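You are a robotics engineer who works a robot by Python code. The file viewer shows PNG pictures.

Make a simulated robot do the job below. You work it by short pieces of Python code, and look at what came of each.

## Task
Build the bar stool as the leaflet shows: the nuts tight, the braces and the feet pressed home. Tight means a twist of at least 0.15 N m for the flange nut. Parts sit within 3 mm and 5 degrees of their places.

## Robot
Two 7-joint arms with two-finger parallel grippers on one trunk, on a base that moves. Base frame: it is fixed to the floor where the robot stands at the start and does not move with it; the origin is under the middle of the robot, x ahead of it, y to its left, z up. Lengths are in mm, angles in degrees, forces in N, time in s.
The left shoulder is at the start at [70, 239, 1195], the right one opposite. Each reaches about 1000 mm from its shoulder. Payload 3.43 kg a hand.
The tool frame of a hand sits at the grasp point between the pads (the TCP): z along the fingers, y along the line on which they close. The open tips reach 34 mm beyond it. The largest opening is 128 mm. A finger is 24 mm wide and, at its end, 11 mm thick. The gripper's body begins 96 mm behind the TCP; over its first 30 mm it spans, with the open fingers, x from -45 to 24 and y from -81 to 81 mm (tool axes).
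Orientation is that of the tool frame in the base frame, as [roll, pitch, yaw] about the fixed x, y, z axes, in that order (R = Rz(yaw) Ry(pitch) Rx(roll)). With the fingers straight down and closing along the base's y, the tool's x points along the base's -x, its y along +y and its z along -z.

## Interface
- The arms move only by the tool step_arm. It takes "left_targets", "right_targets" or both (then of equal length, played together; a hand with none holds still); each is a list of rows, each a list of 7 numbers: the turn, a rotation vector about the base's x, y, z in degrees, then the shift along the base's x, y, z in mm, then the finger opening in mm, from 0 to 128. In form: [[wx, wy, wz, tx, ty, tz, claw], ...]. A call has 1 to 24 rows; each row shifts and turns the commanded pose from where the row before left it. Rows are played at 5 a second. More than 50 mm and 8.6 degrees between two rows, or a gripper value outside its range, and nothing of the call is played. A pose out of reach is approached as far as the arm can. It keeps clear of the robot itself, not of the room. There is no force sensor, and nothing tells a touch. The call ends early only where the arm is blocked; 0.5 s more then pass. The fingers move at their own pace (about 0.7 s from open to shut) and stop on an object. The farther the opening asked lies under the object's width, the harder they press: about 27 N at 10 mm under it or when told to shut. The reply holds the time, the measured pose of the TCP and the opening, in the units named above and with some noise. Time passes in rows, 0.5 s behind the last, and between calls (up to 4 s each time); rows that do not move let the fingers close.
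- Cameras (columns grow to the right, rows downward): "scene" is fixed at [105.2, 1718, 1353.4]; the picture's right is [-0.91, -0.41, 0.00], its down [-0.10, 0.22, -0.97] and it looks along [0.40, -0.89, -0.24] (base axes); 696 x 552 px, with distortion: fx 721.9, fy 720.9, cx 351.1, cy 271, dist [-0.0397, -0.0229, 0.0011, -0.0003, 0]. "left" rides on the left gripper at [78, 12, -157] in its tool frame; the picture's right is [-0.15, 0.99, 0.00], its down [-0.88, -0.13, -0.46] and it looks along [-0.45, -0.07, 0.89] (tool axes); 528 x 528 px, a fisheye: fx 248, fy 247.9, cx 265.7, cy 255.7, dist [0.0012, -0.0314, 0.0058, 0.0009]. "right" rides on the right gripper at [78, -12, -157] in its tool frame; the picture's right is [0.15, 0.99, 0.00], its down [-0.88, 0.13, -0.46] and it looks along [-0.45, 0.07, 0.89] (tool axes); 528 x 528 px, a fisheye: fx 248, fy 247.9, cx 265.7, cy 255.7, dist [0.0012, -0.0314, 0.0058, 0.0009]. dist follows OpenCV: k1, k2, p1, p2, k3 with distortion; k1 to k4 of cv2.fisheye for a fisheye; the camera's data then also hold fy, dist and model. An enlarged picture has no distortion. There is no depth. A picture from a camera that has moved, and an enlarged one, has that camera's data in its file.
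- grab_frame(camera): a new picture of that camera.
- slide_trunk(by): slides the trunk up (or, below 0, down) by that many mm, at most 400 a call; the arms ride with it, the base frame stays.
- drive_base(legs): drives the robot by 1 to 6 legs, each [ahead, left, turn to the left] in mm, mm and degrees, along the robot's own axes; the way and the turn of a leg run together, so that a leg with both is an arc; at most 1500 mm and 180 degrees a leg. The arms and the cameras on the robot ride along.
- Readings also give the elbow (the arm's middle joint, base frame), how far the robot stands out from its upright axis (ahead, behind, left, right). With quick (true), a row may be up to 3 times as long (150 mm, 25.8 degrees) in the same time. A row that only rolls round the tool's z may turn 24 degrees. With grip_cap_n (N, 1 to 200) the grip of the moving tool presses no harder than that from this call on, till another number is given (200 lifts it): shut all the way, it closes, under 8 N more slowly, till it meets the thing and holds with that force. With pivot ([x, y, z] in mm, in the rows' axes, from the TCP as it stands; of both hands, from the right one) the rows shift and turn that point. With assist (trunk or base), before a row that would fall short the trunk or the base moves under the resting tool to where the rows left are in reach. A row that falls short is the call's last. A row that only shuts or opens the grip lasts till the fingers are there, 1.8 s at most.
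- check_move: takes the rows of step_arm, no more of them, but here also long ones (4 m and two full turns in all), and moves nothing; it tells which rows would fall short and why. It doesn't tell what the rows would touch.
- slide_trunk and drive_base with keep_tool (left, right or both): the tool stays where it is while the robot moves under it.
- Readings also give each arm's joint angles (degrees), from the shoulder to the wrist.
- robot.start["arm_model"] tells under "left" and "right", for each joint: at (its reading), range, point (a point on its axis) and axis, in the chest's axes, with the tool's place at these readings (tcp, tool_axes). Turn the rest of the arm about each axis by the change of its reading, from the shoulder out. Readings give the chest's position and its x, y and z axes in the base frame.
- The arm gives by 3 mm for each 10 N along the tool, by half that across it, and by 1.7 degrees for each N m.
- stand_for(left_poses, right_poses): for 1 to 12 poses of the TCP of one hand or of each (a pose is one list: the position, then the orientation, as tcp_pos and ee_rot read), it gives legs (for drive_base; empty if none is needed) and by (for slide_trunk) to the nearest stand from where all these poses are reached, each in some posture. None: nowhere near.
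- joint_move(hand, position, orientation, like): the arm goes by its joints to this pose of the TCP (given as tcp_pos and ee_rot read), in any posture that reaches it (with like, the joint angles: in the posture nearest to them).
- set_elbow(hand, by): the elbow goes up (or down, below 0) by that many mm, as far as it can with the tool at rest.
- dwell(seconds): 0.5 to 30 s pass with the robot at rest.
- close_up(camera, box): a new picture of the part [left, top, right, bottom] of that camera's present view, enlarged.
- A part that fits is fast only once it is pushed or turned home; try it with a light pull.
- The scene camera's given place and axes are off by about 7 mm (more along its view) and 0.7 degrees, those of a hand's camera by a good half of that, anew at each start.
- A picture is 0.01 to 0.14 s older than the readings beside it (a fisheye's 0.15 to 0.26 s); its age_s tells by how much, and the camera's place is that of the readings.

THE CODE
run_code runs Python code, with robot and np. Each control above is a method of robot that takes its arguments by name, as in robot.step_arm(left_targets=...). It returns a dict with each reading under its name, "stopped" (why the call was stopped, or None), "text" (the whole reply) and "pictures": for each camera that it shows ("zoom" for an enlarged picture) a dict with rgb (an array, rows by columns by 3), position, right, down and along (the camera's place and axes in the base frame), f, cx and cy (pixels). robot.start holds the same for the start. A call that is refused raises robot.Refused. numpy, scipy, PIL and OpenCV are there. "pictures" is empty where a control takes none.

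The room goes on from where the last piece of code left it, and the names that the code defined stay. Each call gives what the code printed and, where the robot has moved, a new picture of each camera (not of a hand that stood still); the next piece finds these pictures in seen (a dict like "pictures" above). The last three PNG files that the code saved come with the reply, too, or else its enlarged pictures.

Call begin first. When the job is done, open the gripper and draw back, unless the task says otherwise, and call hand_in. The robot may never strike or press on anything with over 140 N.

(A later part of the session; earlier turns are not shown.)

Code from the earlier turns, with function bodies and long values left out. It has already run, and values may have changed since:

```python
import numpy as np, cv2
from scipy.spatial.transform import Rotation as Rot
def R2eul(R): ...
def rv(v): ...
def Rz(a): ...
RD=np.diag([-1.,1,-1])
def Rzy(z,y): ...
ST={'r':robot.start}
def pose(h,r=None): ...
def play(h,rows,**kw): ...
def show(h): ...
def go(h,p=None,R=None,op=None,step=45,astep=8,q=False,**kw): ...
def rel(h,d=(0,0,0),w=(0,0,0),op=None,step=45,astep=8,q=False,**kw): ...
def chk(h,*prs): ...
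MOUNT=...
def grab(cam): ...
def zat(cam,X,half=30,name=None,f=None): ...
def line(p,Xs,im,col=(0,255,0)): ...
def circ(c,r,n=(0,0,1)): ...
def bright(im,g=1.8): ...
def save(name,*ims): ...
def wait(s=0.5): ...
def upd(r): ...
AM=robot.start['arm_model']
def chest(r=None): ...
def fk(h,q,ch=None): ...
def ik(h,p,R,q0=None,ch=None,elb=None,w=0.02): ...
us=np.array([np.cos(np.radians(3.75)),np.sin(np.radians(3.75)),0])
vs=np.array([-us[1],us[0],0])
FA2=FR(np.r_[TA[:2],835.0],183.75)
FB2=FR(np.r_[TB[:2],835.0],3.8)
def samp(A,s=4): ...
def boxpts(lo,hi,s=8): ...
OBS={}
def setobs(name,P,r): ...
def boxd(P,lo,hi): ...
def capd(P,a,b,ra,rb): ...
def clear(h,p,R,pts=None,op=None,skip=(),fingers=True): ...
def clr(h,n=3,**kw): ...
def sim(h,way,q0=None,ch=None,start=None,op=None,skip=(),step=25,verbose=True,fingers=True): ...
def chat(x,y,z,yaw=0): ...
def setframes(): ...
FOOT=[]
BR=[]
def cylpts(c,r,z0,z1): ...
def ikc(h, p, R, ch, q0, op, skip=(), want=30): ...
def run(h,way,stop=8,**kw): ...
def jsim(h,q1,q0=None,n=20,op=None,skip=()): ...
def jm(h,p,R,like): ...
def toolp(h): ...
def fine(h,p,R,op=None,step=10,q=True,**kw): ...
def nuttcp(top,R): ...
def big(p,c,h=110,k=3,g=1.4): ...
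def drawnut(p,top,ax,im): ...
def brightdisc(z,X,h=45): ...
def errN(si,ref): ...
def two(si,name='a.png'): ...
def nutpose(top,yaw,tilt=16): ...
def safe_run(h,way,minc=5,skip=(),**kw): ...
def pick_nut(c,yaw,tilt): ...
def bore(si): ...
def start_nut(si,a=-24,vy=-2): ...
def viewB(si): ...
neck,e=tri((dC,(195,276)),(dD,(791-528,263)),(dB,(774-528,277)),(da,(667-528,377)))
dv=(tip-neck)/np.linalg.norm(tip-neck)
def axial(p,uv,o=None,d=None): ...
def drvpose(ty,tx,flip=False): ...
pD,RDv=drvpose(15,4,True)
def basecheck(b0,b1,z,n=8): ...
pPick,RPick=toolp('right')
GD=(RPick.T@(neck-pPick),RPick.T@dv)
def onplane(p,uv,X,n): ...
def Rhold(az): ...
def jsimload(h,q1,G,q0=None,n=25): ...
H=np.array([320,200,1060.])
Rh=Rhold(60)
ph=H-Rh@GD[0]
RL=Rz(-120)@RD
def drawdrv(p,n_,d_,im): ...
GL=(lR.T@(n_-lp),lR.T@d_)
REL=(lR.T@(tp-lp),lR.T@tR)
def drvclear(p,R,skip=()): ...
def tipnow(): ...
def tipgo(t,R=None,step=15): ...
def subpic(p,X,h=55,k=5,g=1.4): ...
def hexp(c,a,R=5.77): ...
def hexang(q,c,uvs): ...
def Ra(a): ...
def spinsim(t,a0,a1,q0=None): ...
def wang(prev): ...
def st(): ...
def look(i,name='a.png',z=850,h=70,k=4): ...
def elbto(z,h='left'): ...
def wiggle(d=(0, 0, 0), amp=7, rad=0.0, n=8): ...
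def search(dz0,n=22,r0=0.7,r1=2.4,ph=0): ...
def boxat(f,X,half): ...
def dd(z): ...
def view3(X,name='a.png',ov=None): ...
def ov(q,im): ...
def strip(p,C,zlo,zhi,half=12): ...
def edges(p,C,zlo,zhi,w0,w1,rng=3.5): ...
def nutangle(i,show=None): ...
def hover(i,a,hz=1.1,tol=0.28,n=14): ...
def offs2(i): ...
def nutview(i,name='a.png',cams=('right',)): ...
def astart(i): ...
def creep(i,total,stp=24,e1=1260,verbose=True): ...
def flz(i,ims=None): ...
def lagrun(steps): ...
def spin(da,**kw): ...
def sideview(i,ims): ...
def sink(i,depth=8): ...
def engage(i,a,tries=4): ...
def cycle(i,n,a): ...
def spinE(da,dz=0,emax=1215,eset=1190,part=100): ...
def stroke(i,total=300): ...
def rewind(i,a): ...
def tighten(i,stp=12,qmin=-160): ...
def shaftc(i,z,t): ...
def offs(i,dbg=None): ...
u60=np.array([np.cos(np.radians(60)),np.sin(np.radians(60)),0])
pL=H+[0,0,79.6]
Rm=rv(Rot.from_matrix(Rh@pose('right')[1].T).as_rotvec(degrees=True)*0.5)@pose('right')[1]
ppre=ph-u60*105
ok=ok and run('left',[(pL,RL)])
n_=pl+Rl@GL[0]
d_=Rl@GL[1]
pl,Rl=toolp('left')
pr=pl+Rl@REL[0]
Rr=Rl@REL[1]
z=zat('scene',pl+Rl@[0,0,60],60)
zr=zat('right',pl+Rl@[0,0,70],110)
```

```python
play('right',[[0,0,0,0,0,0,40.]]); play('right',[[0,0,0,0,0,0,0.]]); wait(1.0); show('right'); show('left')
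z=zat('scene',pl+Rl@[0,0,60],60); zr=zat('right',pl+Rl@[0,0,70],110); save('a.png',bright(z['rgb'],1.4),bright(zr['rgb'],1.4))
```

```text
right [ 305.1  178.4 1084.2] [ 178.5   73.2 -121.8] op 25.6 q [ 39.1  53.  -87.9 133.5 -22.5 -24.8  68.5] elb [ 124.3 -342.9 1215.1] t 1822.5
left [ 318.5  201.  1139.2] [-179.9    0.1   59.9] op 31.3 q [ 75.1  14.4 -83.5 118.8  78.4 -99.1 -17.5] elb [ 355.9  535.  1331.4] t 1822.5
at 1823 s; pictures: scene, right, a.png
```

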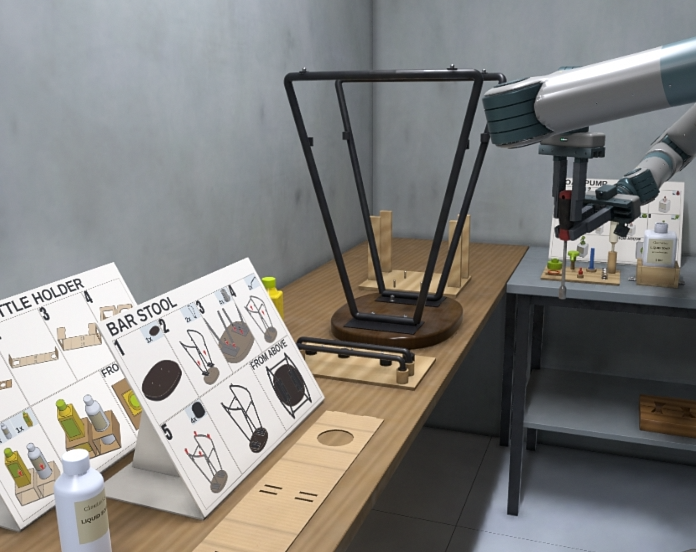

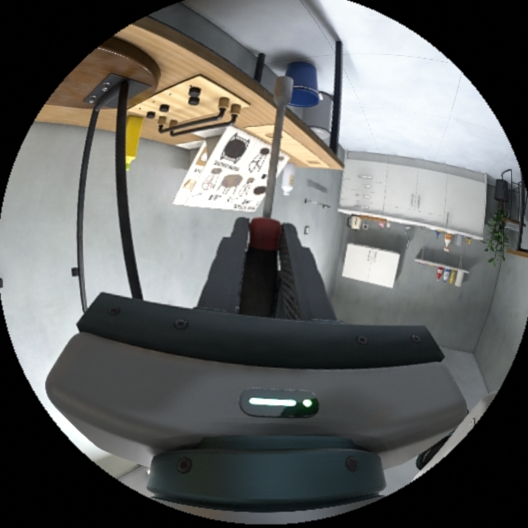

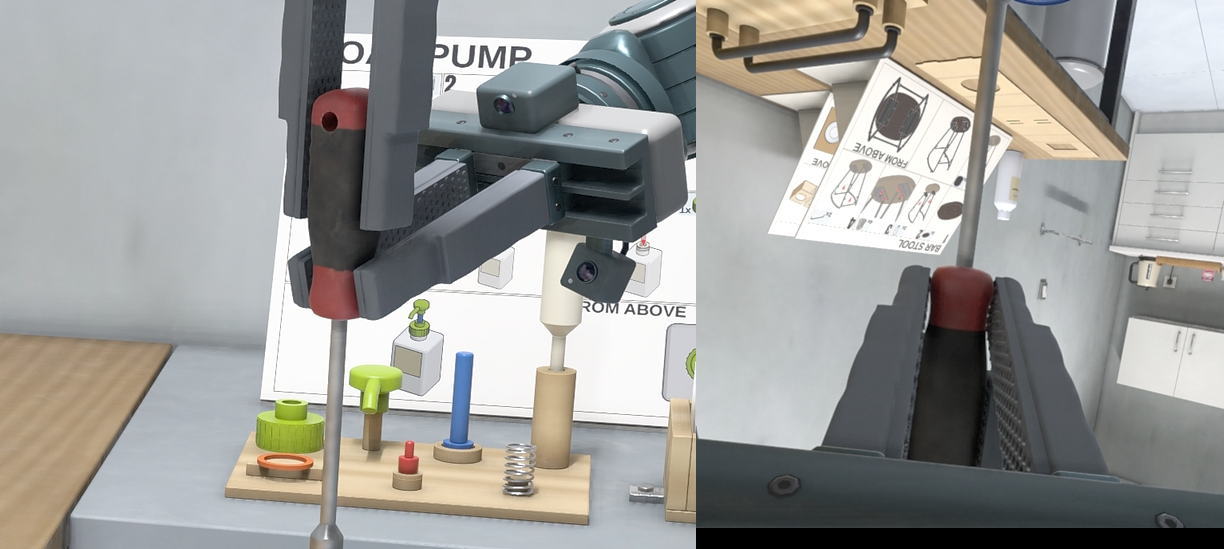

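```python
play('left',[[0,0,0,0,0,0,60.]]); wait(0.5); rel('left',(0,0,85),step=20); 
pr_,Rr_=toolp('right'); z=zat('scene',pr_,60); save('a.png',drawdrv(z,pr_+Rr_@GD[0],Rr_@GD[1],bright(z['rgb'],1.4)))
cp=chest()[0]; park=cp+[200,560,-300]
ok=safe_run('left',[([290,480,1200],Rz(-90)@RD),(park,Rz(-60)@RD)]); show('right')
```

```text
left [ 321.3  200.1 1224.3] [-179.8    0.    59.9] op 60.4 q [ 86.5  14.2 -82.  119.   90.4 -97.9 -15.5] elb [ 370.2  530.1 1414.8] t 1825.7
[ 290.  480. 1200.] err 0.0 (109.6, 'body', 'Atube') q [ 82.  58. -80. 138.  89. -95. -11.] elb [ 196.  803. 1406.]
[  80.   777.9 1136. ] err 8.0 (278.2, 'bump', 'Atube') q [  95.  122. -106.  136.   80.  -84.  -44.] elb [-251.  837. 1412.]
NOT RUN
right [ 304.7  178.5 1083.6] [ 178.    73.3 -122.2] op 25.5 q [ 38.8  52.9 -87.8 133.2 -22.7 -24.6  68.6] elb [ 128.9 -341.2 1213.8] t 1825.7
at 1826 s; pictures: scene, left, a.png
```

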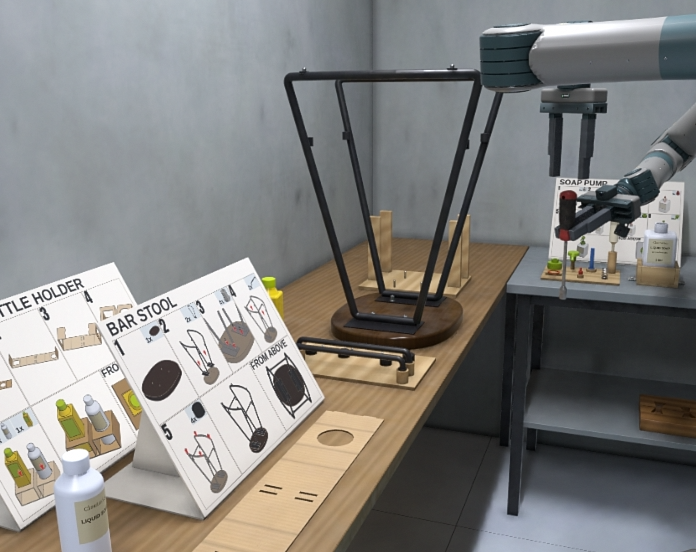

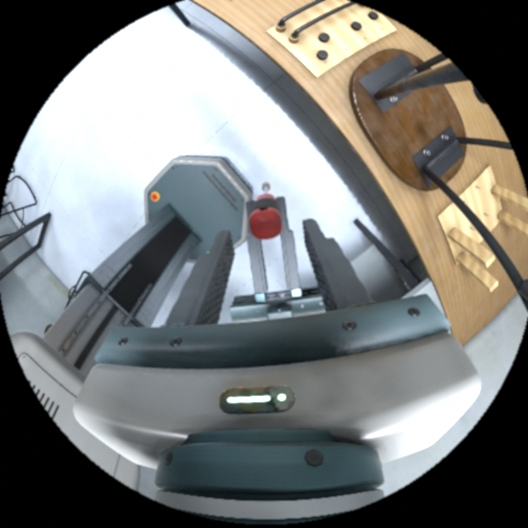

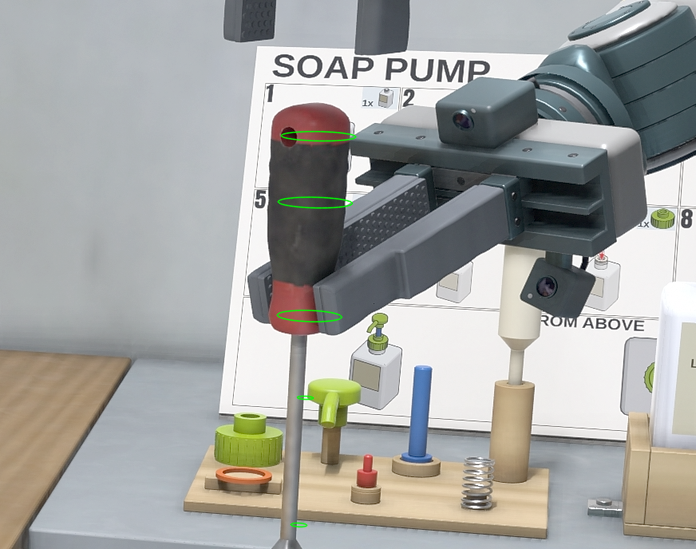

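```python
for off,a in [((250,520,-330),-86),((200,560,-340),-60),((140,600,-330),-30),((220,560,-360),-86)]:
    print(off,a); q,w=sim('left',[([290,480,1200],Rz(-90)@RD),(cp+off,Rz(a)@RD)])
qpre=[102,75,-89,129,-74,83,-38]
ch0=chest(); pts,t,R=fk('right',qpre,chat(254,-48,1320)); print('pre at pick base',t,R2eul(R),R2eul(RDv))
pts,t,R=fk('right',qpre); print('pre here',t)
jsim('right',qpre); jsimload('right',qpre,GD)
```

```text
(250, 520, -330) -86
[ 290.  480. 1200.] err 0.0 (109.6, 'body', 'Atube') q [ 82.  58. -80. 138.  89. -95. -11.] elb [ 196.  803. 1406.]
[ 130.   737.9 1106. ] err 1.0 (277.8, 'bump', 'Atube') q [ 69. 108. -95. 137.  76. -69. -55.] elb [-151.  873. 1473.]
(200, 560, -340) -60
[ 290.  480. 1200.] err 0.0 (109.6, 'body', 'Atube') q [ 82.  58. -80. 138.  89. -95. -11.] elb [ 196.  803. 1406.]
[  80.   777.9 1096. ] err 6.7 (276.9, 'bump', 'Atube') q [  87.  119. -110.  135.   75.  -73.  -42.] elb [-234.  846. 1437.]
(140, 600, -330) -30
[ 290.  480. 1200.] err 0.0 (109.6, 'body', 'Atube') q [ 82.  58. -80. 138.  89. -95. -11.] elb [ 196.  803. 1406.]
[  20.   817.9 1106. ] err 13.8 (278.0, 'bump', 'Atube') q [ 103.  133. -111.  132.   76.  -88.  -30.] elb [-316.  788. 1364.]
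(220, 560, -360) -86
[ 290.  480. 1200.] err 0.0 (109.6, 'body', 'Atube') q [ 82.  58. -80. 138.  89. -95. -11.] elb [ 196.  803. 1406.]
[ 100.   777.9 1076. ] err 1.5 (278.0, 'bump', 'Atube') q [  67.  112. -101.  132.   74.  -61.  -63.] elb [-178.  864. 1484.]
pre at pick base [ 696.3  -378.06 1174.37] [175.2  -15.16  93.4 ] [175.15 -14.72  93.83]
pre here [ 319.54 -112.74 1290.13]
jsim (118.3, 'cam', 'Btube') tcp range [ 286.49 -112.74 1084.96] [ 319.54  179.22 1290.13] elbow range [  85.25 -428.68 1214.15] [ 155.11 -344.69 1464.89]
   load: body 196 room 108 [313.46  36.33 935.31] [ 431.73  205.61 1278.59]
at 1826 s; pictures: none, as the robot has not moved
```

```python
ok=safe_run('left',[([290,480,1200],Rz(-90)@RD),(cp+[265,510,-330],Rz(-86)@RD)])
pts,t,R=fk('right',qpre); 
if ok: jm('right',t,R,qpre)
basecheck((-122,221),(-122,-48),1433,4); basecheck((-122,-48),(254,-48),1433,5); basecheck((254,-48),(254,-48),1320,1)
```

```text
[ 290.  480. 1200.] err 0.0 (109.6, 'body', 'Atube') q [ 82.  58. -80. 138.  89. -95. -11.] elb [ 196.  803. 1406.]
[ 145.   727.9 1106. ] err 0.0 (276.4, 'bump', 'Atube') q [ 67. 105. -92. 137.  76. -69. -52.] elb [-131.  877. 1468.]
at [ 290.3  480.7 1201.1] q [ 81.  58. -78. 139.  89. -96. -10.] elb [ 197.  806. 1403.] [(252.6, 'bump', 'Atube'), (253.3, 'body', 'Atube')]
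at [ 146.9  727.7 1103.8] q [ 68. 105. -93. 138.  75. -70. -50.] elb [-133.  880. 1464.] [(434.5, 'tip1', 'table'), (445.2, 'fin1', 'table')]
right [ 319.  -111.1 1291.1] [175.3 -15.1  93.5] op 25.6 q [ 99.1  75.4 -84.5 129.3 -73.5  84.7 -37.7] elb [  82.7 -426.1 1456.2] t 1840.0
[-122.  221.] [(438.0, 'tip1', 'table'), (147.4, 'body', 'Btube')]
[-122.  131.] [(438.0, 'tip1', 'table'), (196.7, 'body', 'Btube')]
[-122.   42.] [(411.5, 'wrist', 'Atube'), (267.1, 'body', 'Btube')]
[-122.  -48.] [(359.6, 'wrist', 'Atube'), (215.6, 'tip-1', 'sidestuff')]
[-122.  -48.] [(359.6, 'wrist', 'Atube'), (215.6, 'tip-1', 'sidestuff')]
[-28. -48.] [(283.1, 'wrist', 'Atube'), (215.7, 'tip-1', 'sidestuff')]
[ 66. -48.] [(217.5, 'wrist', 'Atube'), (215.7, 'tip-1', 'sidestuff')]
[160. -48.] [(169.7, 'wrist', 'Atube'), (226.9, 'tip-1', 'sidestuff')]
[254. -48.] [(114.9, 'upper', 'Atube'), (229.5, 'cam', 'Btube')]
[254. -48.] [(101.5, 'tip1', 'brace1'), (139.1, 'tip-1', 'posts')]
at 1840 s; pictures: scene, right, left
```

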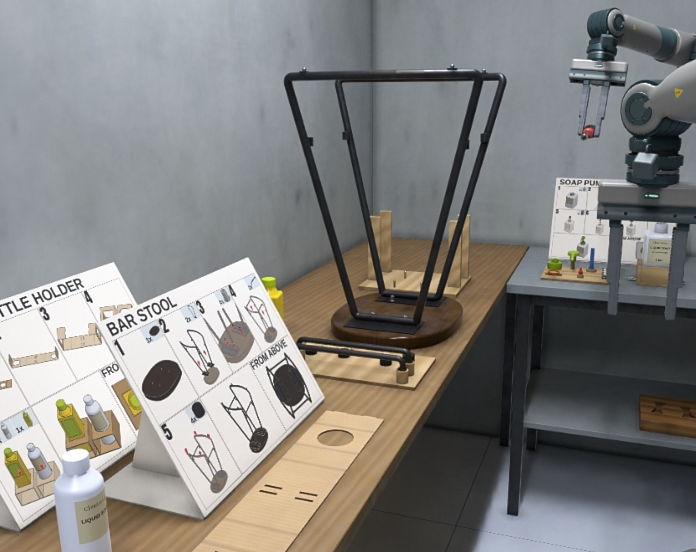

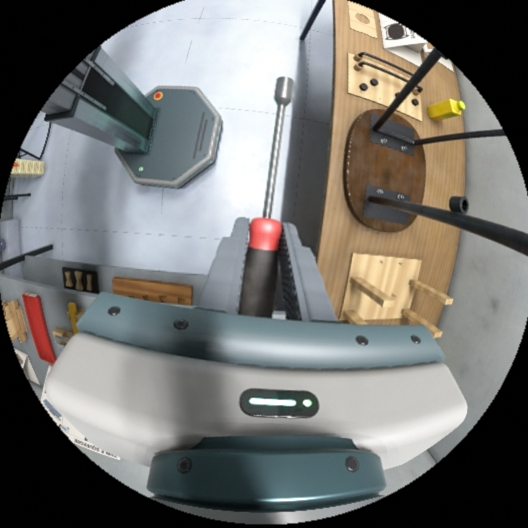

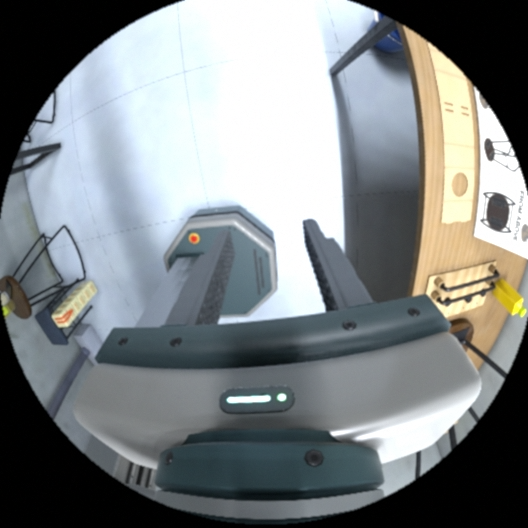

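```python
def base_to(x,y,yaw=0):
    bx,by,bh=ST['r']['robot x, y, heading']; d=Rz(-bh)@np.array([x-bx,y-by,0]); r=upd(robot.drive_base(legs=[[float(d[0]),float(d[1]),0.0]]))
    print('base',r['robot x, y, heading'],r['chest position']); return r
def trunk_to(z):
    r=upd(robot.slide_trunk(by=float(z-ST['r']['chest position'][2]))); print('chest',r['chest position']); return r
base_to(-122,-45); base_to(200,-45); base_to(252,-45); trunk_to(1320); show('right'); print(clr('left'),clr('right'))
wD=[([820,-350,1150],RDv),([1020,-240,1100],RDv),([1025,-110,1000],RDv),(pPick+[0,0,70],RPick),(pPick+[0,0,12],RPick)]
sim('right',wD);
p0=pose('right')[0]
for p,R in wD:
    p=np.array(p,float); m=1e9
    for s in np.linspace(0,1,12):
        t=p0+(p-p0)*s; a_=t+R@(GD[0]-GD[1]*106); b_=t+R@(GD[0]+GD[1]*125)
        m=min(m,min(capd(P,a_,b_,17,8).min()-r for n,(P,r) in OBS.items() if n!='table'))
    print(p,round(m)); p0=p
```

```text
base [-123.4, -44.4, -0.0] [-121.0, -45.5, 1430.2]
base [201.3, -40.2, 0.3] [207.2, -44.1, 1430.7]
base [253.3, -52.8, 0.1] [254.9, -48.6, 1432.0]
chest [256.9, -48.3, 1318.4]
right [ 697.6 -378.7 1180. ] [175.2 -15.1  93.5] op 25.6 q [ 99.3  75.4 -84.4 129.3 -73.3  84.9 -37.6] elb [ 463.8 -692.  1342. ] t 1849.6
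[(99.9, 'tip1', 'brace1'), (101.8, 'tip1', 'brace0'), (122.1, 'upper', 'Atube')] [(139.2, 'tip-1', 'posts'), (140.0, 'tip1', 'posts'), (162.3, 'fin-1', 'posts')]
[ 820. -350. 1150.] err 0.0 (129.4, 'tip-1', 'posts') q [ 95.  60. -87. 110. -79.  82. -44.] elb [ 563. -645. 1341.]
[1020. -240. 1100.] err 0.0 (77.9, 'tip-1', 'posts') q [ 90.  30. -89.  65. -81.  79. -58.] elb [ 712. -472. 1320.]
[1025. -110. 1000.] err 0.0 (74.9, 'tip-1', 'posts') q [ 83.  16. -91.  58. -85.  71. -52.] elb [ 741. -374. 1267.]
[1002.98  -13.83  907.69] err 0.0 (61.0, 'body', 'Btube') q [ 76.   5. -94.  50. -89.  64. -49.] elb [ 740. -291. 1214.]
[1002.98  -13.83  849.69] err 0.0 (13.9, 'tip-1', 'table') q [ 71.   1. -94.  42. -90.  61. -55.] elb [ 729. -267. 1180.]
[ 820. -350. 1150.] 131
[1020. -240. 1100.] 72
[1025. -110. 1000.] 65
[1002.98  -13.83  907.69] 72
[1002.98  -13.83  849.69] 65
at 1850 s; pictures: scene, right, left
```

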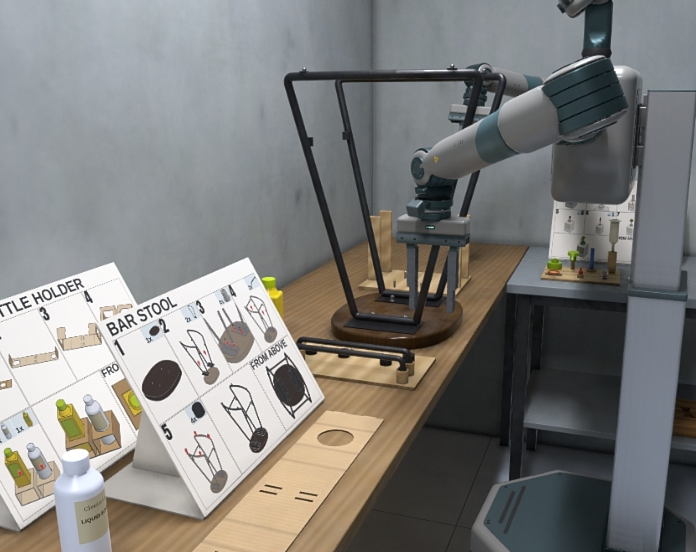

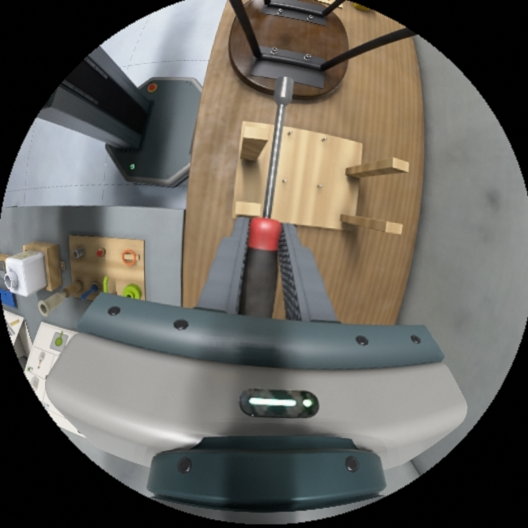

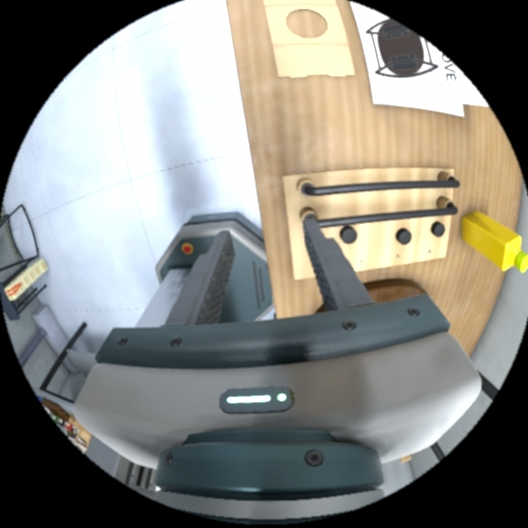

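```python
ok=run('right',wD,step=30); wait(0.5)
pr_,Rr_=toolp('right'); print(pr_-pPick); z=zat('right',pr_+Rr_@(GD[0]+GD[1]*40),130); 
save('a.png',drawdrv(z,pr_+Rr_@GD[0],Rr_@GD[1],bright(z['rgb'],1.2)))
n_=pr_+Rr_@GD[0]; d_=Rr_@GD[1]; print(n_,d_,n_+d_*125,n_-d_*80)
```

```text
at [ 817.6 -349.9 1148. ] q [ 95.  61. -88. 111. -79.  82. -43.] elb [ 558. -650. 1342.] [(138.6, 'tip1', 'posts'), (145.1, 'tip-1', 'posts')]
at [1023.5 -240.9 1099.1] q [ 90.  30. -88.  66. -81.  80. -58.] elb [ 712. -475. 1320.] [(90.2, 'tip-1', 'posts'), (99.3, 'tip1', 'posts')]
at [1024.6 -109.5 1002.3] q [ 83.  17. -90.  61. -86.  71. -51.] elb [ 743. -382. 1265.] [(80.3, 'cam', 'Btube'), (90.1, 'cam', 'Bsock')]
at [1002.   -15.   907.3] q [ 76.   6. -93.  54. -91.  64. -47.] elb [ 740. -305. 1212.] [(60.2, 'body', 'Btube'), (62.0, 'wrist', 'Btube')]
at [1003.3  -12.2  852.1] q [ 71.   3. -93.  46. -92.  61. -52.] elb [ 732. -276. 1181.] [(15.9, 'tip-1', 'table'), (16.9, 'tip1', 'table')]
[ 0.29  1.31 13.18]
[1003.96   11.41  826.86] [-0.04  1.   -0.03] [998.98 136.24 822.66] [1007.16  -68.48  829.56]
at 1858 s; pictures: scene, right, a.png
```

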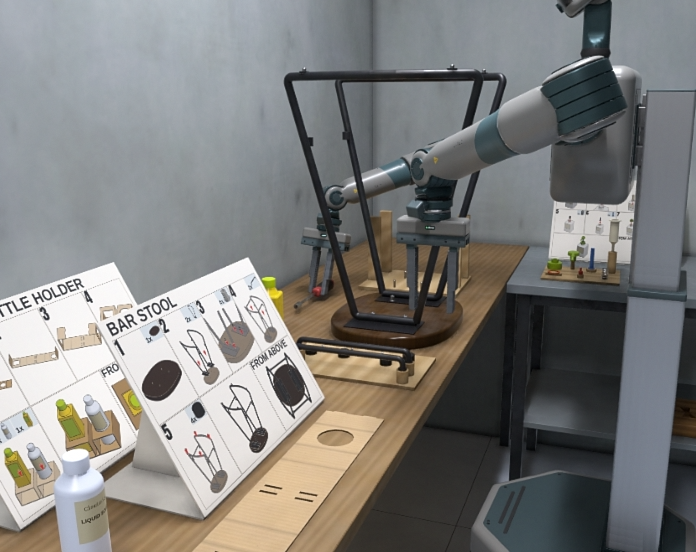

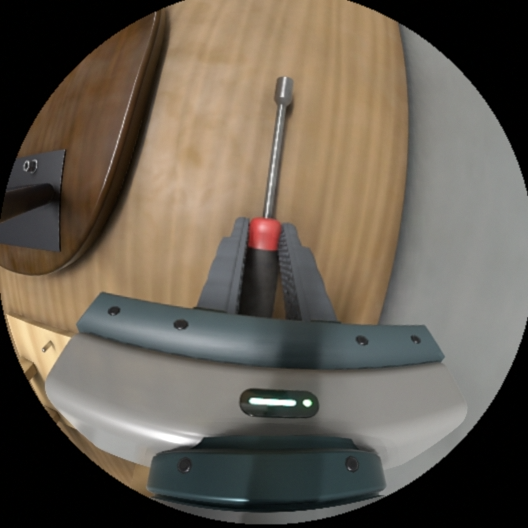

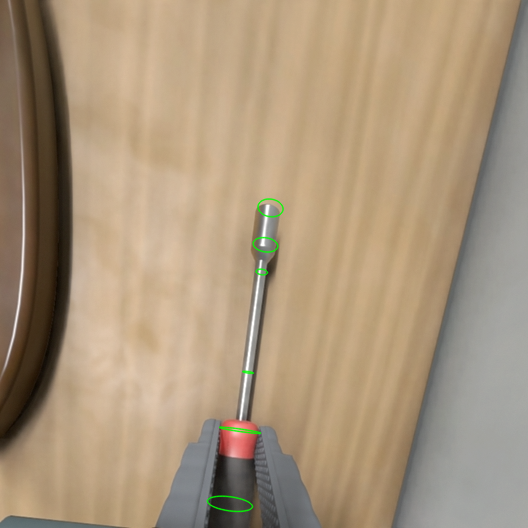

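```python
rel('right',(0,-1,-9),step=4); wait(0.5); pr_,Rr_=toolp('right'); print(pr_-pPick)
rel('right',(0,0,-(pr_-pPick)[2]-0.3),step=2); wait(0.5); pr_,Rr_=toolp('right'); print(pr_-pPick)
play('right',[[0,0,0,0,0,0,27.]]); play('right',[[0,0,0,0,0,0,34.]]); wait(0.5); play('right',[[0,0,0,0,0,0,48.]]); wait(0.5)
rel('right',(0,0,70),step=15); wait(1.0)
z=zat('right',neck,130); z2=zat('scene',neck,44); save('a.png',drawdrv(z,neck,dv,bright(z['rgb'],1.2)),drawdrv(z2,neck,dv,bright(z2['rgb'],1.2)))
```

```text
right [1002.1  -12.6  841.3] [175.2 -14.5  94. ] op 25.6 q [ 70.6   2.6 -93.5  44.  -91.8  60.2 -53.1] elb [ 731.6 -273.7 1175.5] t 1859.5
[-0.27  0.93  3.54]
right [1003.8  -13.1  839.2] [175.1 -14.2  93.9] op 25.6 q [ 70.5   2.2 -93.5  43.3 -91.8  60.2 -53.4] elb [ 729.  -272.4 1174.6] t 1860.5
[0.38 0.56 1.55]
right [1002.7  -12.6  907.6] [175.2 -14.4  94. ] op 47.9 q [ 75.8   6.  -92.9  53.  -91.3  64.4 -47.5] elb [ 741.2 -298.9 1212.3] t 1865.8
at 1867 s; pictures: scene, right, a.png
```

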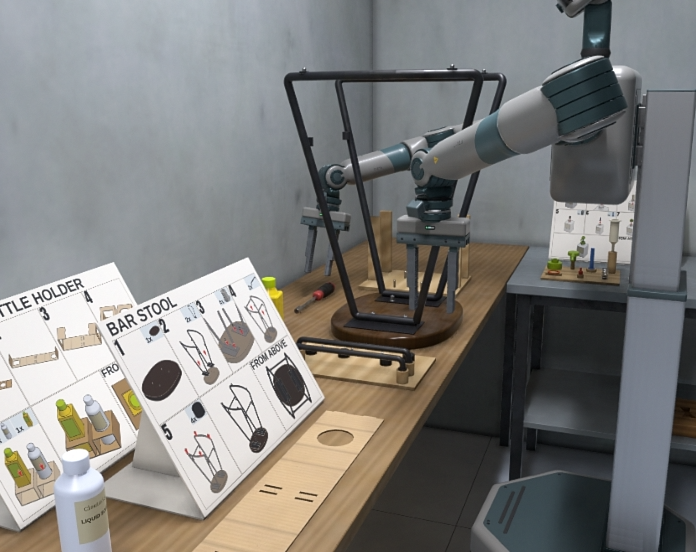

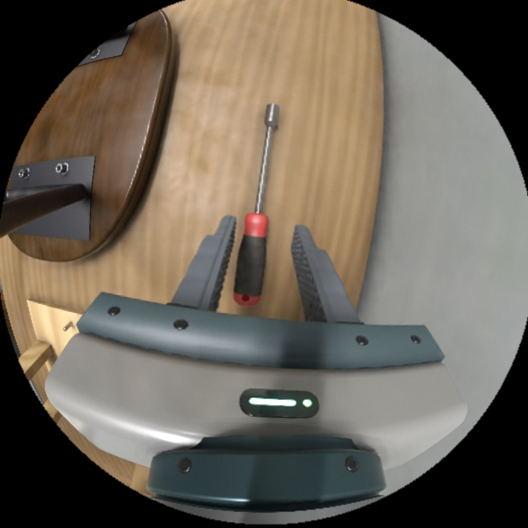

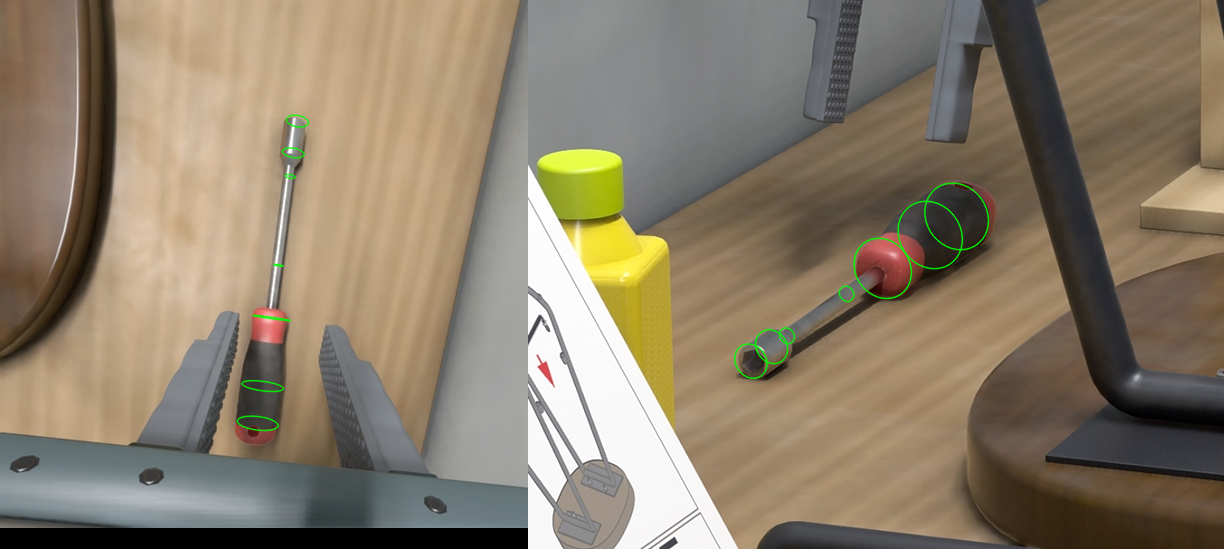

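```python
setobs('driver',samp([neck-dv*100,neck+dv*122]),16)
ok=run('right',[([1025,-110,1000],RDv),([1020,-240,1100],RDv),([820,-350,1150],RDv),([700,-380,1170],RDv)],step=35)
SK={}
for nm,F in (('A',FA2),('B',FB2)):
    for s in (-1,1):
        X=np.array(F([s*178.6,-41.2,430.7])).ravel(); k=nm+('n' if X[0]<720 else 'f'); SK[k]=X
        print(k,X,np.array(F([s*161.4,-94.3,580])).ravel())
print(np.linalg.norm(SK['An']-SK['Bn']),np.linalg.norm(SK['Af']-SK['Bf']))
print(BR,FOOT,us,vs); P=OBS['seat'][0]; print(P.min(0),P.max(0),OBS['seat'][1]); print(np.array(AM['left']['range']))
fs=grab('scene'); ims=[]
for k in SK:
    z=zat('scene',SK[k],44,f=fs); q=subpic(z,SK[k],60,3); im=q['rgb'].copy(); line(q,circ(SK[k],11),im); ims.append(im)
save('a.png',*ims)
```

```text
at [1024.6 -111.5  998.3] q [ 83.  17. -91.  61. -86.  70. -51.] elb [ 740. -384. 1271.] [(81.9, 'cam', 'Btube'), (90.1, 'bump', 'posts')]
at [1018.5 -238.3 1100.7] q [ 90.  31. -88.  68. -81.  79. -57.] elb [ 709. -478. 1321.] [(70.0, 'tip-1', 'posts'), (87.0, 'fin-1', 'posts')]
at [ 821.6 -352.9 1151.6] q [ 94.  61. -86. 110. -79.  82. -43.] elb [ 559. -646. 1338.] [(128.1, 'tip1', 'posts'), (134.1, 'tip-1', 'posts')]
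at [ 699.3 -378.9 1168.3] q [ 94.  75. -82. 129. -76.  84. -38.] elb [ 465. -693. 1340.] [(126.0, 'tip-1', 'posts'), (131.4, 'tip1', 'posts')]
Af [ 894.47  238.76 1265.7 ] [ 873.83  290.62 1415.  ]
An [ 538.03  215.4  1265.7 ] [ 551.72  269.51 1415.  ]
Bn [ 553.37  -22.41 1265.7 ] [ 574.05  -74.25 1415.  ]
Bf [ 909.78    1.27 1265.7 ] [ 896.14  -52.86 1415.  ]
238.29779725790274 237.98608181242145
[array([581.91, 429.98, 849.43]), array([818.24, 446.09, 851.3 ]), array([579.42, 472.67, 851.84]), array([815.59, 488.95, 852.04])] [array([605.95, 358.02, 819.87]), array([643.44, 395.94, 821.25]), array([743.24, 388.43, 822.29]), array([819.09, 399.05, 817.5 ])] [1.   0.07 0.  ] [-0.07  1.    0.  ]
[588.68 -71.53 826.  ] [859.11 288.13 826.  ] 6
[[ -66.  170.]
 [ -23.  147.]
 [-147.  147.]
 [   2.  144.]
 [-164.  164.]
 [-115.  115.]
 [-172.  172.]]
at 1875 s; pictures: scene, right, a.png
```

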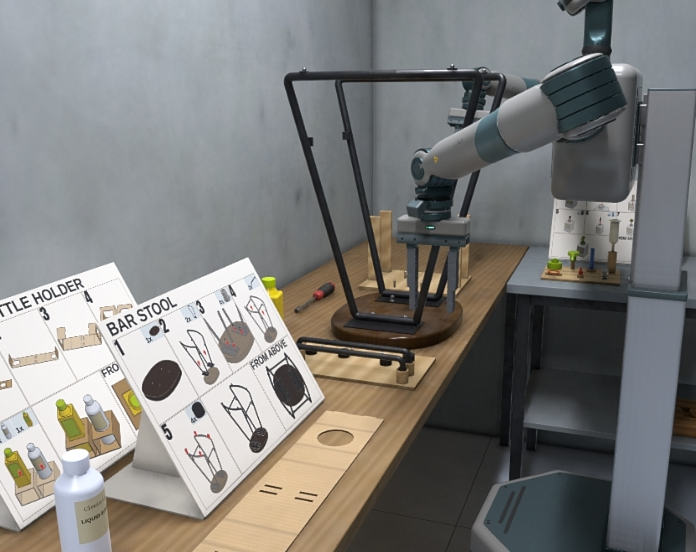

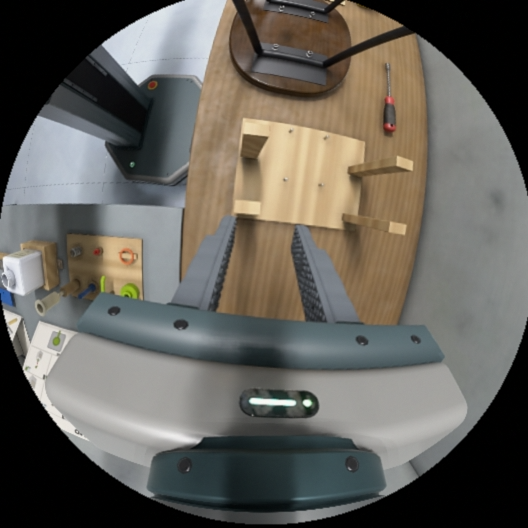

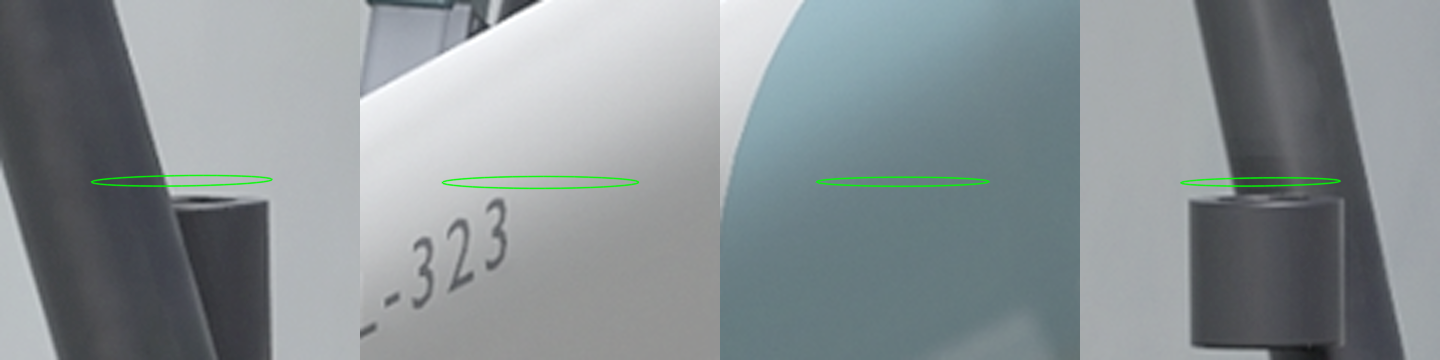

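```python
for k in SK: SK[k][2]=1263.3
Cf=(SK['Af']+SK['Bf'])/2; Cn=(SK['An']+SK['Bn'])/2; print(Cf,Cn)
print(fk('left',ST['r']['left_joint angles'])[0][:2]-chest()[0])
qL=[110,30,-95,85,80,-100,0]
for C,nm in ((Cf,'far'),(Cn,'near')):
  for b in ([(250,-45),(250,50),(250,150)] if nm=='far' else [(0,-45),(100,-45),(50,80)]):
    for a in (-86.25,):
        print(nm,b,a); ikc('left',C+[0,0,45],Ra(a),chat(b[0],b[1],1455),qL,20)
```

```text
[ 902.12  120.01 1263.3 ] [ 545.7   96.5 1263.3]
[[ 65.49 161.52   0.63]
 [ 65.36 237.72   0.8 ]]
far (250, -45) -86.25
   dz -80.0 (-9.5, 'upper', 'Apin') lim 11 [  90.   30.  -76.   89.   90. -104.  -28.] [ 705.  383. 1464.]
   dz 0.0 (29.9, 'upper', 'Atube') lim 26 [104.  31. -99.  89. 102. -89. -29.] [ 693.  386. 1544.]
   dz 80.0 (57.6, 'upper', 'Atube') lim 26 [ 118.   27. -121.   89.  116.  -74.  -34.] [ 677.  360. 1624.]
   dz 160.0 (83.8, 'upper', 'Atube') lim 0 [ 130.   15. -147.   89.  138.  -58.  -48.] [ 656.  288. 1704.]
far (250, 50) -86.25
   dz -80.0 (24.2, 'upper', 'Apin') lim 11 [  90.   20.  -76.   84.   89. -104.  -21.] [ 733.  402. 1464.]
   dz 0.0 (51.9, 'upper', 'Apin') lim 26 [103.  20. -97.  84. 102. -89. -23.] [ 722.  406. 1544.]
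   dz 80.0 (73.9, 'upper', 'Atube') lim 28 [ 116.   16. -119.   84.  118.  -74.  -29.] [ 703.  381. 1624.]
   dz 160.0 (87.5, 'upper', 'Atube') lim 2 [ 129.    5. -145.   84.  144.  -57.  -44.] [ 669.  305. 1704.]
far (250, 150) -86.25
   dz -80.0 (29.2, 'fore', 'Atube') lim 11 [  90.    7.  -75.   75.   86. -104.  -19.] [ 748.  410. 1464.]
   dz 0.0 (85.9, 'fore', 'Atube') lim 26 [102.   8. -96.  75. 103. -89. -20.] [ 738.  416. 1544.]
   dz 80.0 (108.4, 'upper', 'Apin') lim 27 [ 115.    4. -119.   75.  123.  -73.  -26.] [ 714.  389. 1624.]
   dz 160.0 (119.9, 'upper', 'Apin') lim 0 [ 129.   -8. -147.   75.  156.  -58.  -45.] [ 665.  308. 1697.]
near (0, -45) -86.25
   dz -160.0 (7.5, 'fore', 'Atube') lim 0 [  79.   31.  -61.  111.   89. -115.   -9.] [ 448.  388. 1400.]
   dz -80.0 (46.8, 'fore', 'Atube') lim 12 [  90.   34.  -76.  111.   95. -103.   -9.] [ 441.  408. 1464.]
   dz 0.0 (88.8, 'fore', 'Atube') lim 26 [104.  35. -95. 111. 102. -89. -11.] [ 427.  413. 1544.]
   dz 80.0 (123.3, 'fore', 'Atube') lim 33 [ 118.   32. -114.  111.  110.  -74.  -16.] [ 409.  395. 1624.]
   dz 160.0 (149.4, 'fore', 'Atube') lim 13 [ 131.   24. -134.  111.  122.  -59.  -24.] [ 384.  347. 1704.]
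   dz 240.0 (160.1, 'fore', 'Atube') lim 0 [ 139.   15. -147.  111.  135.  -48.  -34.] [ 363.  290. 1754.]
near (100, -45) -86.25
   dz -160.0 (-13.1, 'fore', 'Apin') lim 0 [  78.   33.  -59.  129.   98. -115.    9.] [ 540.  402. 1396.]
   dz -80.0 (31.6, 'fore', 'Apin') lim 12 [  90.   37.  -73.  129.  100. -103.    7.] [ 531.  425. 1464.]
   dz 0.0 (78.0, 'fore', 'Apin') lim 15 [104.  38. -91. 129. 104. -89.   4.] [ 514.  433. 1544.]
   dz 80.0 (117.6, 'fore', 'Apin') lim 15 [ 119.   36. -110.  129.  108.  -75.   -0.] [ 492.  421. 1624.]
   dz 160.0 (147.4, 'fore', 'Atube') lim 15 [ 133.   30. -128.  129.  114.  -59.   -6.] [ 464.  383. 1704.]
   dz 240.0 (160.7, 'fore', 'Atube') lim 1 [ 146.   17. -146.  129.  129.  -41.  -21.] [ 424.  301. 1784.]
near (50, 80) -86.25
   dz -160.0 (-10.0, 'fore', 'Apin') lim 0 [  80.   15.  -64.  112.   90. -115.    8.] [ 536.  404. 1400.]
   dz -80.0 (31.3, 'fore', 'Apin') lim 12 [  90.   19.  -76.  112.   95. -103.    8.] [ 535.  425. 1464.]
   dz 0.0 (77.4, 'fore', 'Apin') lim 26 [102.  20. -91. 112. 102. -89.   5.] [ 523.  434. 1544.]
   dz 80.0 (117.0, 'fore', 'Apin') lim 32 [ 115.   18. -106.  112.  110.  -74.    1.] [ 500.  422. 1624.]
   dz 160.0 (147.4, 'fore', 'Atube') lim 24 [ 128.   12. -123.  112.  121.  -59.   -7.] [ 463.  383. 1704.]
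   dz 240.0 (160.8, 'fore', 'Atube') lim 2 [ 144.   -3. -145.  112.  151.  -40.  -32.] [ 393.  279. 1784.]
at 1875 s; pictures: none, as the robot has not moved
```

```python
print(MOUNT['right'])
def camtool(h,c,az,pitch,up=True):
    z=np.array([np.cos(np.radians(az))*np.cos(np.radians(pitch)),np.sin(np.radians(az))*np.cos(np.radians(pitch)),-np.sin(np.radians(pitch))])
    y=np.cross(z,[0,0,1.]); y/=np.linalg.norm(y); y=y if up else -y
    R=Rzy(z,y); return np.array(c,float)-R@MOUNT[h][0],R
def obssearch(h,cs,tgt,ch,seeds,pitches=(15,40),ups=(True,),daz=(0,),op=128):
    rg=np.array(AM[h]['range']); out=[]
    for c in cs:
        d=np.array(tgt)-c; az=np.degrees(np.arctan2(d[1],d[0])); el=-np.degrees(np.arctan2(d[2],np.hypot(d[0],d[1])))
        for up in ups:
          for pi in pitches:
            for da in daz:
              p,R=camtool(h,c,az+da,el+(pi if up else -pi),up)
              for q0 in seeds:
                q,e,pts=ik(h,p,R,q0,ch,w=0.01)
                if e>1: continue
                lim=np.minimum(q-rg[:,0],rg[:,1]-q).min(); cl=clear(h,p,R,pts,op)[0]
                print(c,up,pi,da,'lim',round(lim),cl,np.round(q),np.round(pts[3])); out.append((c,up,pi,da,p,R,q))
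    return out
chF=chat(250,170,1455); qr=ST['r']['right_joint angles']
o=obssearch('right',[(540,-230,1300),(600,-280,1310),(520,-260,1330)],Cf,chF,[qr,[20,60,-40,130,0,0,0]],pitches=(0,15))
```

```text
(array([  78. ,  -11.7, -157. ]), array([[ 0.15, -0.88, -0.45],
       [ 0.99,  0.13,  0.07],
       [ 0.  , -0.46,  0.89]]))
(540, -230, 1300) True 0 0 lim 9 (40.8, 'fin-1', 'Btube') [  65.   93. -118.  135. -110.  -32.  -17.] [ 317. -500. 1439.]
(540, -230, 1300) True 0 0 lim 9 (40.8, 'fin-1', 'Btube') [   3.   93.  -58.  135. -108.  -36.  -20.] [ 336. -500. 1453.]
(540, -230, 1300) True 15 0 lim 7 (44.8, 'tip-1', 'Btube') [  69.   98. -118.  137. -106.  -15.  -19.] [ 281. -498. 1453.]
(540, -230, 1300) True 15 0 lim 7 (44.8, 'tip-1', 'Btube') [  4.  99. -60. 137. -98. -26. -26.] [ 332. -498. 1492.]
(600, -280, 1310) True 0 0 lim 17 (95.3, 'fin-1', 'Btube') [  80.   93. -121.  123.   35.   31. -155.] [ 323. -499. 1437.]
(600, -280, 1310) True 0 0 lim 21 (95.3, 'fin-1', 'Btube') [-30.  55.  19. 123. -48.  38. -76.] [ 227. -426. 1232.]
(600, -280, 1310) True 15 0 lim 0 (99.8, 'tip-1', 'Btube') [ 118.  103. -147.  125.  -27.   23.  -94.] [ 261. -491. 1393.]
(600, -280, 1310) True 15 0 lim 19 (99.8, 'tip-1', 'Btube') [  40.   96.  -81.  125.   19.   21. -138.] [ 313. -500. 1469.]
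(520, -260, 1330) True 0 0 lim 2 (54.7, 'tip-1', 'Btube') [ 139.  139. -145.  136.  -66.   40.  -59.] [ 135. -363. 1200.]
(520, -260, 1330) True 0 0 lim 1 (54.7, 'tip-1', 'Btube') [ 121.  121. -146.  136.  -32.   20.  -93.] [ 154. -445. 1325.]
(520, -260, 1330) True 15 0 lim 6 (64.7, 'tip-1', 'Btube') [ 120.  125. -139.  138.  -70.   31.  -54.] [ 131. -432. 1319.]
(520, -260, 1330) True 15 0 lim 6 (64.7, 'tip-1', 'Btube') [  93.  113. -128.  138.  -31.   12.  -92.] [ 179. -476. 1428.]
at 1875 s; pictures: none, as the robot has not moved
```

```python
basecheck((253,-50),(-110,-50),1320,3)
base_to(-110,-48); trunk_to(1455); basecheck((-110,-48),(-110,170),1455,3); base_to(-110,170)
ch=chest(); shiftb=np.array([ch[0][0]-253,0,0])
o=obssearch('right',[(590,-270,1320)],Cf,chF,[qr,[40,96,-81,125,19,21,-138],[3,93,-58,135,-108,-36,-20]],pitches=(-10,0,10,25),ups=(True,False))
```

```text
[253. -50.] [(98.1, 'tip1', 'brace1'), (124.6, 'tip-1', 'posts')]
[ 72. -50.] [(216.0, 'tip1', 'table'), (139.3, 'tip-1', 'sidestuff')]
[-110.  -50.] [(366.0, 'tip1', 'table'), (139.4, 'tip-1', 'sidestuff')]
base [-108.7, -45.6, 0.0] [-107.2, -43.0, 1323.1]
chest [-107.6, -43.0, 1456.9]
[-110.  -48.] [(348.2, 'wrist', 'Atube'), (218.8, 'tip-1', 'sidestuff')]
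[-110.   61.] [(414.4, 'wrist', 'Atube'), (242.5, 'body', 'Btube')]
[-110.  170.] [(439.5, 'tip1', 'table'), (159.7, 'body', 'Btube')]
base [-110.0, 173.3, 0.1] [-109.5, 173.3, 1457.2]
(590, -270, 1320) True -10 0 lim 4 (88.6, 'fin-1', 'Btube') [  71.   91. -113.  126.   48.   38. -168.] [ 333. -499. 1436.]
(590, -270, 1320) True -10 0 lim 3 (88.6, 'fin-1', 'Btube') [  40.   91.  -83.  126.   49.   38. -169.] [ 337. -499. 1439.]
(590, -270, 1320) True -10 0 lim 18 (88.6, 'fin-1', 'Btube') [   7.   92.  -51.  126. -130.  -39.   10.] [ 341. -499. 1444.]
(590, -270, 1320) True 0 0 lim 0 (86.2, 'fin-1', 'Btube') [ 111.   98. -147.  127.   26.   24. -146.] [ 290. -497. 1414.]
(590, -270, 1320) True 0 0 lim 9 (86.2, 'fin-1', 'Btube') [  43.   94.  -85.  127.   43.   30. -163.] [ 322. -500. 1454.]
(590, -270, 1320) True 0 0 lim 17 (86.2, 'fin-1', 'Btube') [   2.   96.  -47.  127. -131.  -33.   11.] [ 340. -499. 1473.]
(590, -270, 1320) True 10 0 lim 0 (89.2, 'fin-1', 'Btube') [ 118.  104. -147.  128.  -21.   20. -100.] [ 253. -490. 1389.]
(590, -270, 1320) True 10 0 lim 16 (89.2, 'fin-1', 'Btube') [  44.   97.  -85.  128.   31.   21. -150.] [ 308. -500. 1469.]
(590, -270, 1320) True 10 0 lim 16 (89.2, 'fin-1', 'Btube') [  -9.  101.  -40.  128. -128.  -29.   10.] [ 353. -494. 1514.]
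(590, -270, 1320) True 25 0 lim 15 (98.4, 'tip-1', 'Btube') [ 100.  104. -128.  129.  -56.   22.  -64.] [ 247. -492. 1422.]
(590, -270, 1320) True 25 0 lim 15 (98.4, 'tip-1', 'Btube') [  23.  101.  -65.  129.    7.   13. -125.] [ 309. -496. 1512.]
(590, -270, 1320) True 25 0 lim 15 (98.4, 'tip-1', 'Btube') [ -19.  112.  -36.  129. -119.  -25.    4.] [ 391. -474. 1581.]
(590, -270, 1320) False -10 0 lim 0 (20.0, 'fin1', 'Btube') [  32.  105.  -50.  141. -164.  -10. -114.] [ 292. -491. 1536.]
(590, -270, 1320) False -10 0 lim 3 (20.0, 'fin1', 'Btube') [ -1. 120. -32. 141.  71.  28.  11.] [ 352. -451. 1651.]
(590, -270, 1320) False -10 0 lim 3 (20.0, 'fin1', 'Btube') [ 38. 104. -54. 141.   4.   9.  78.] [ 288. -493. 1525.]
(590, -270, 1320) False 0 0 lim 0 (-4.5, 'fin1', 'Btube') [  68.  103.  -82.  140. -164.  -14. -116.] [ 260. -495. 1483.]
(590, -270, 1320) False 0 0 lim 4 (-4.5, 'fin1', 'Btube') [  9. 114. -40. 140.  65.  32.  14.] [ 318. -469. 1614.]
(590, -270, 1320) False 0 0 lim 4 (-4.5, 'fin1', 'Btube') [ 58. 104. -74. 140.  27.  15.  54.] [ 264. -494. 1499.]
(590, -270, 1320) False 10 0 lim 5 (-11.1, 'tip1', 'Btube') [  93.  105. -105.  139. -157.  -20. -123.] [ 237. -492. 1442.]
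(590, -270, 1320) False 10 0 lim 5 (-11.1, 'tip1', 'Btube') [ 21. 111. -51. 139.  61.  38.  16.] [ 291. -480. 1580.]
(590, -270, 1320) False 10 0 lim 5 (-11.1, 'tip1', 'Btube') [  47.  106.  -69.  139. -129.  -29. -152.] [ 262. -491. 1524.]
(590, -270, 1320) False 25 0 lim 6 (33.3, 'fin1', 'Btube') [ 113.  110. -123.  138. -149.  -30. -133.] [ 212. -481. 1390.]
(590, -270, 1320) False 25 0 lim 6 (33.3, 'fin1', 'Btube') [ 33. 108. -65. 138.  60.  52.  15.] [ 274. -487. 1551.]
(590, -270, 1320) False 25 0 lim 6 (33.3, 'fin1', 'Btube') [  37.  108.  -68.  138. -121.  -50. -163.] [ 268. -488. 1541.]
at 1883 s; pictures: scene, right, left
```

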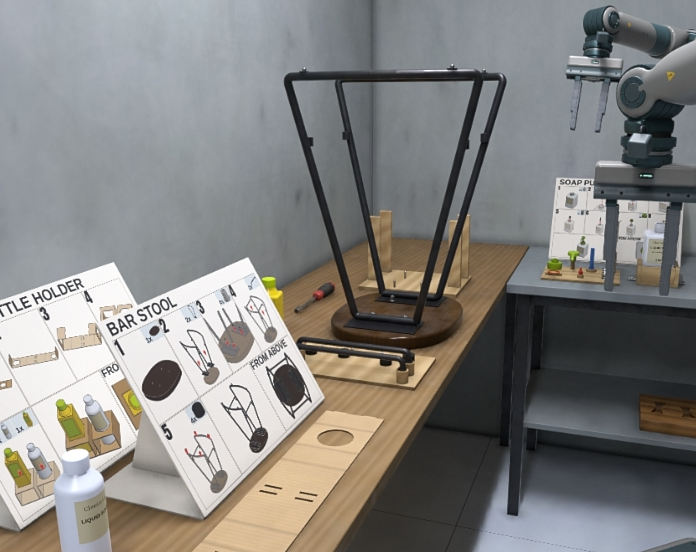

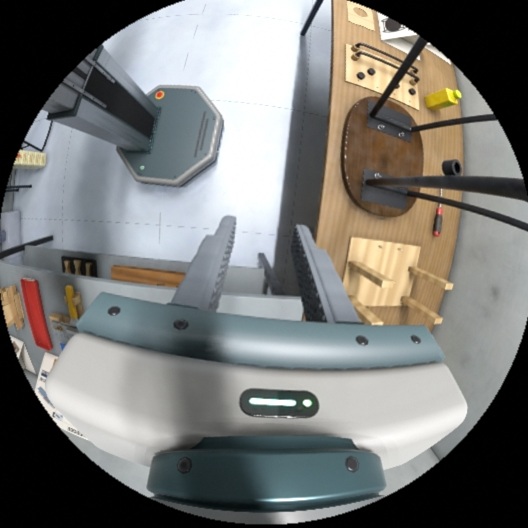

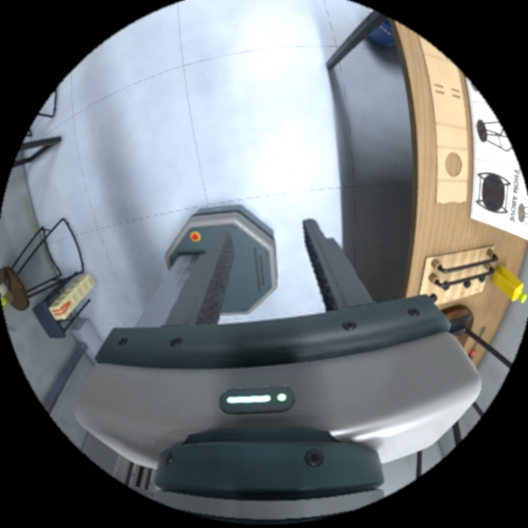

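```python
o=obssearch('right',[(590,-270,1320)],Cf,chF,[[80,100,-115,129,-30,18,-90]],pitches=(8,15))
qO=o[-1][-1]; pts,t,R=fk('right',qO); print(t); jsim('right',qO)
c_,p_,R_=o[-1][0],o[-1][4],o[-1][5]
r=jm('right',p_+[-360,3,0],R_,qO); wait(0.5)
fr=grab('right'); print(fr['position']); ims=[]
for k in ('An','Bn'):
    z=zat('right',SK[k],33,f=fr); q=subpic(z,SK[k],90,3); im=q['rgb'].copy(); line(q,circ(SK[k],10.6),im); ims.append(im)
fs=grab('scene')
for k in ('An','Bn'):
    z=zat('scene',SK[k],44,f=fs); q=subpic(z,SK[k],60,3); im=q['rgb'].copy(); line(q,circ(SK[k],10.6),im); ims.append(im)
save('a.png',*ims)
```

```text
(590, -270, 1320) True 8 0 lim 0 (88.5, 'fin-1', 'Btube') [ 116.  103. -147.  127.  -10.   19. -111.] [ 260. -492. 1395.]
(590, -270, 1320) True 15 0 lim 16 (90.7, 'tip-1', 'Btube') [  96.  101. -129.  128.  -16.   17. -104.] [ 267. -496. 1428.]
[ 311.35 -182.15 1192.7 ]
jsim (159.0, 'body', 'Btube') tcp range [ 280.58 -182.15 1192.7 ] [ 329.36 -105.81 1302.35] elbow range [ -93.89 -497.15 1430.25] [  97.73 -473.45 1470.69]
right [ 311.8 -182.3 1190. ] [-179.1  -68.4   50.6] op 47.9 q [  89.6  100.6 -122.8  128.5  -13.2   17.4 -106. ] elb [ -91.  -491.8 1432.2] t 1885.9
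[ 229.52 -269.64 1320.29]
at 1886 s; pictures: scene, right, a.png
```

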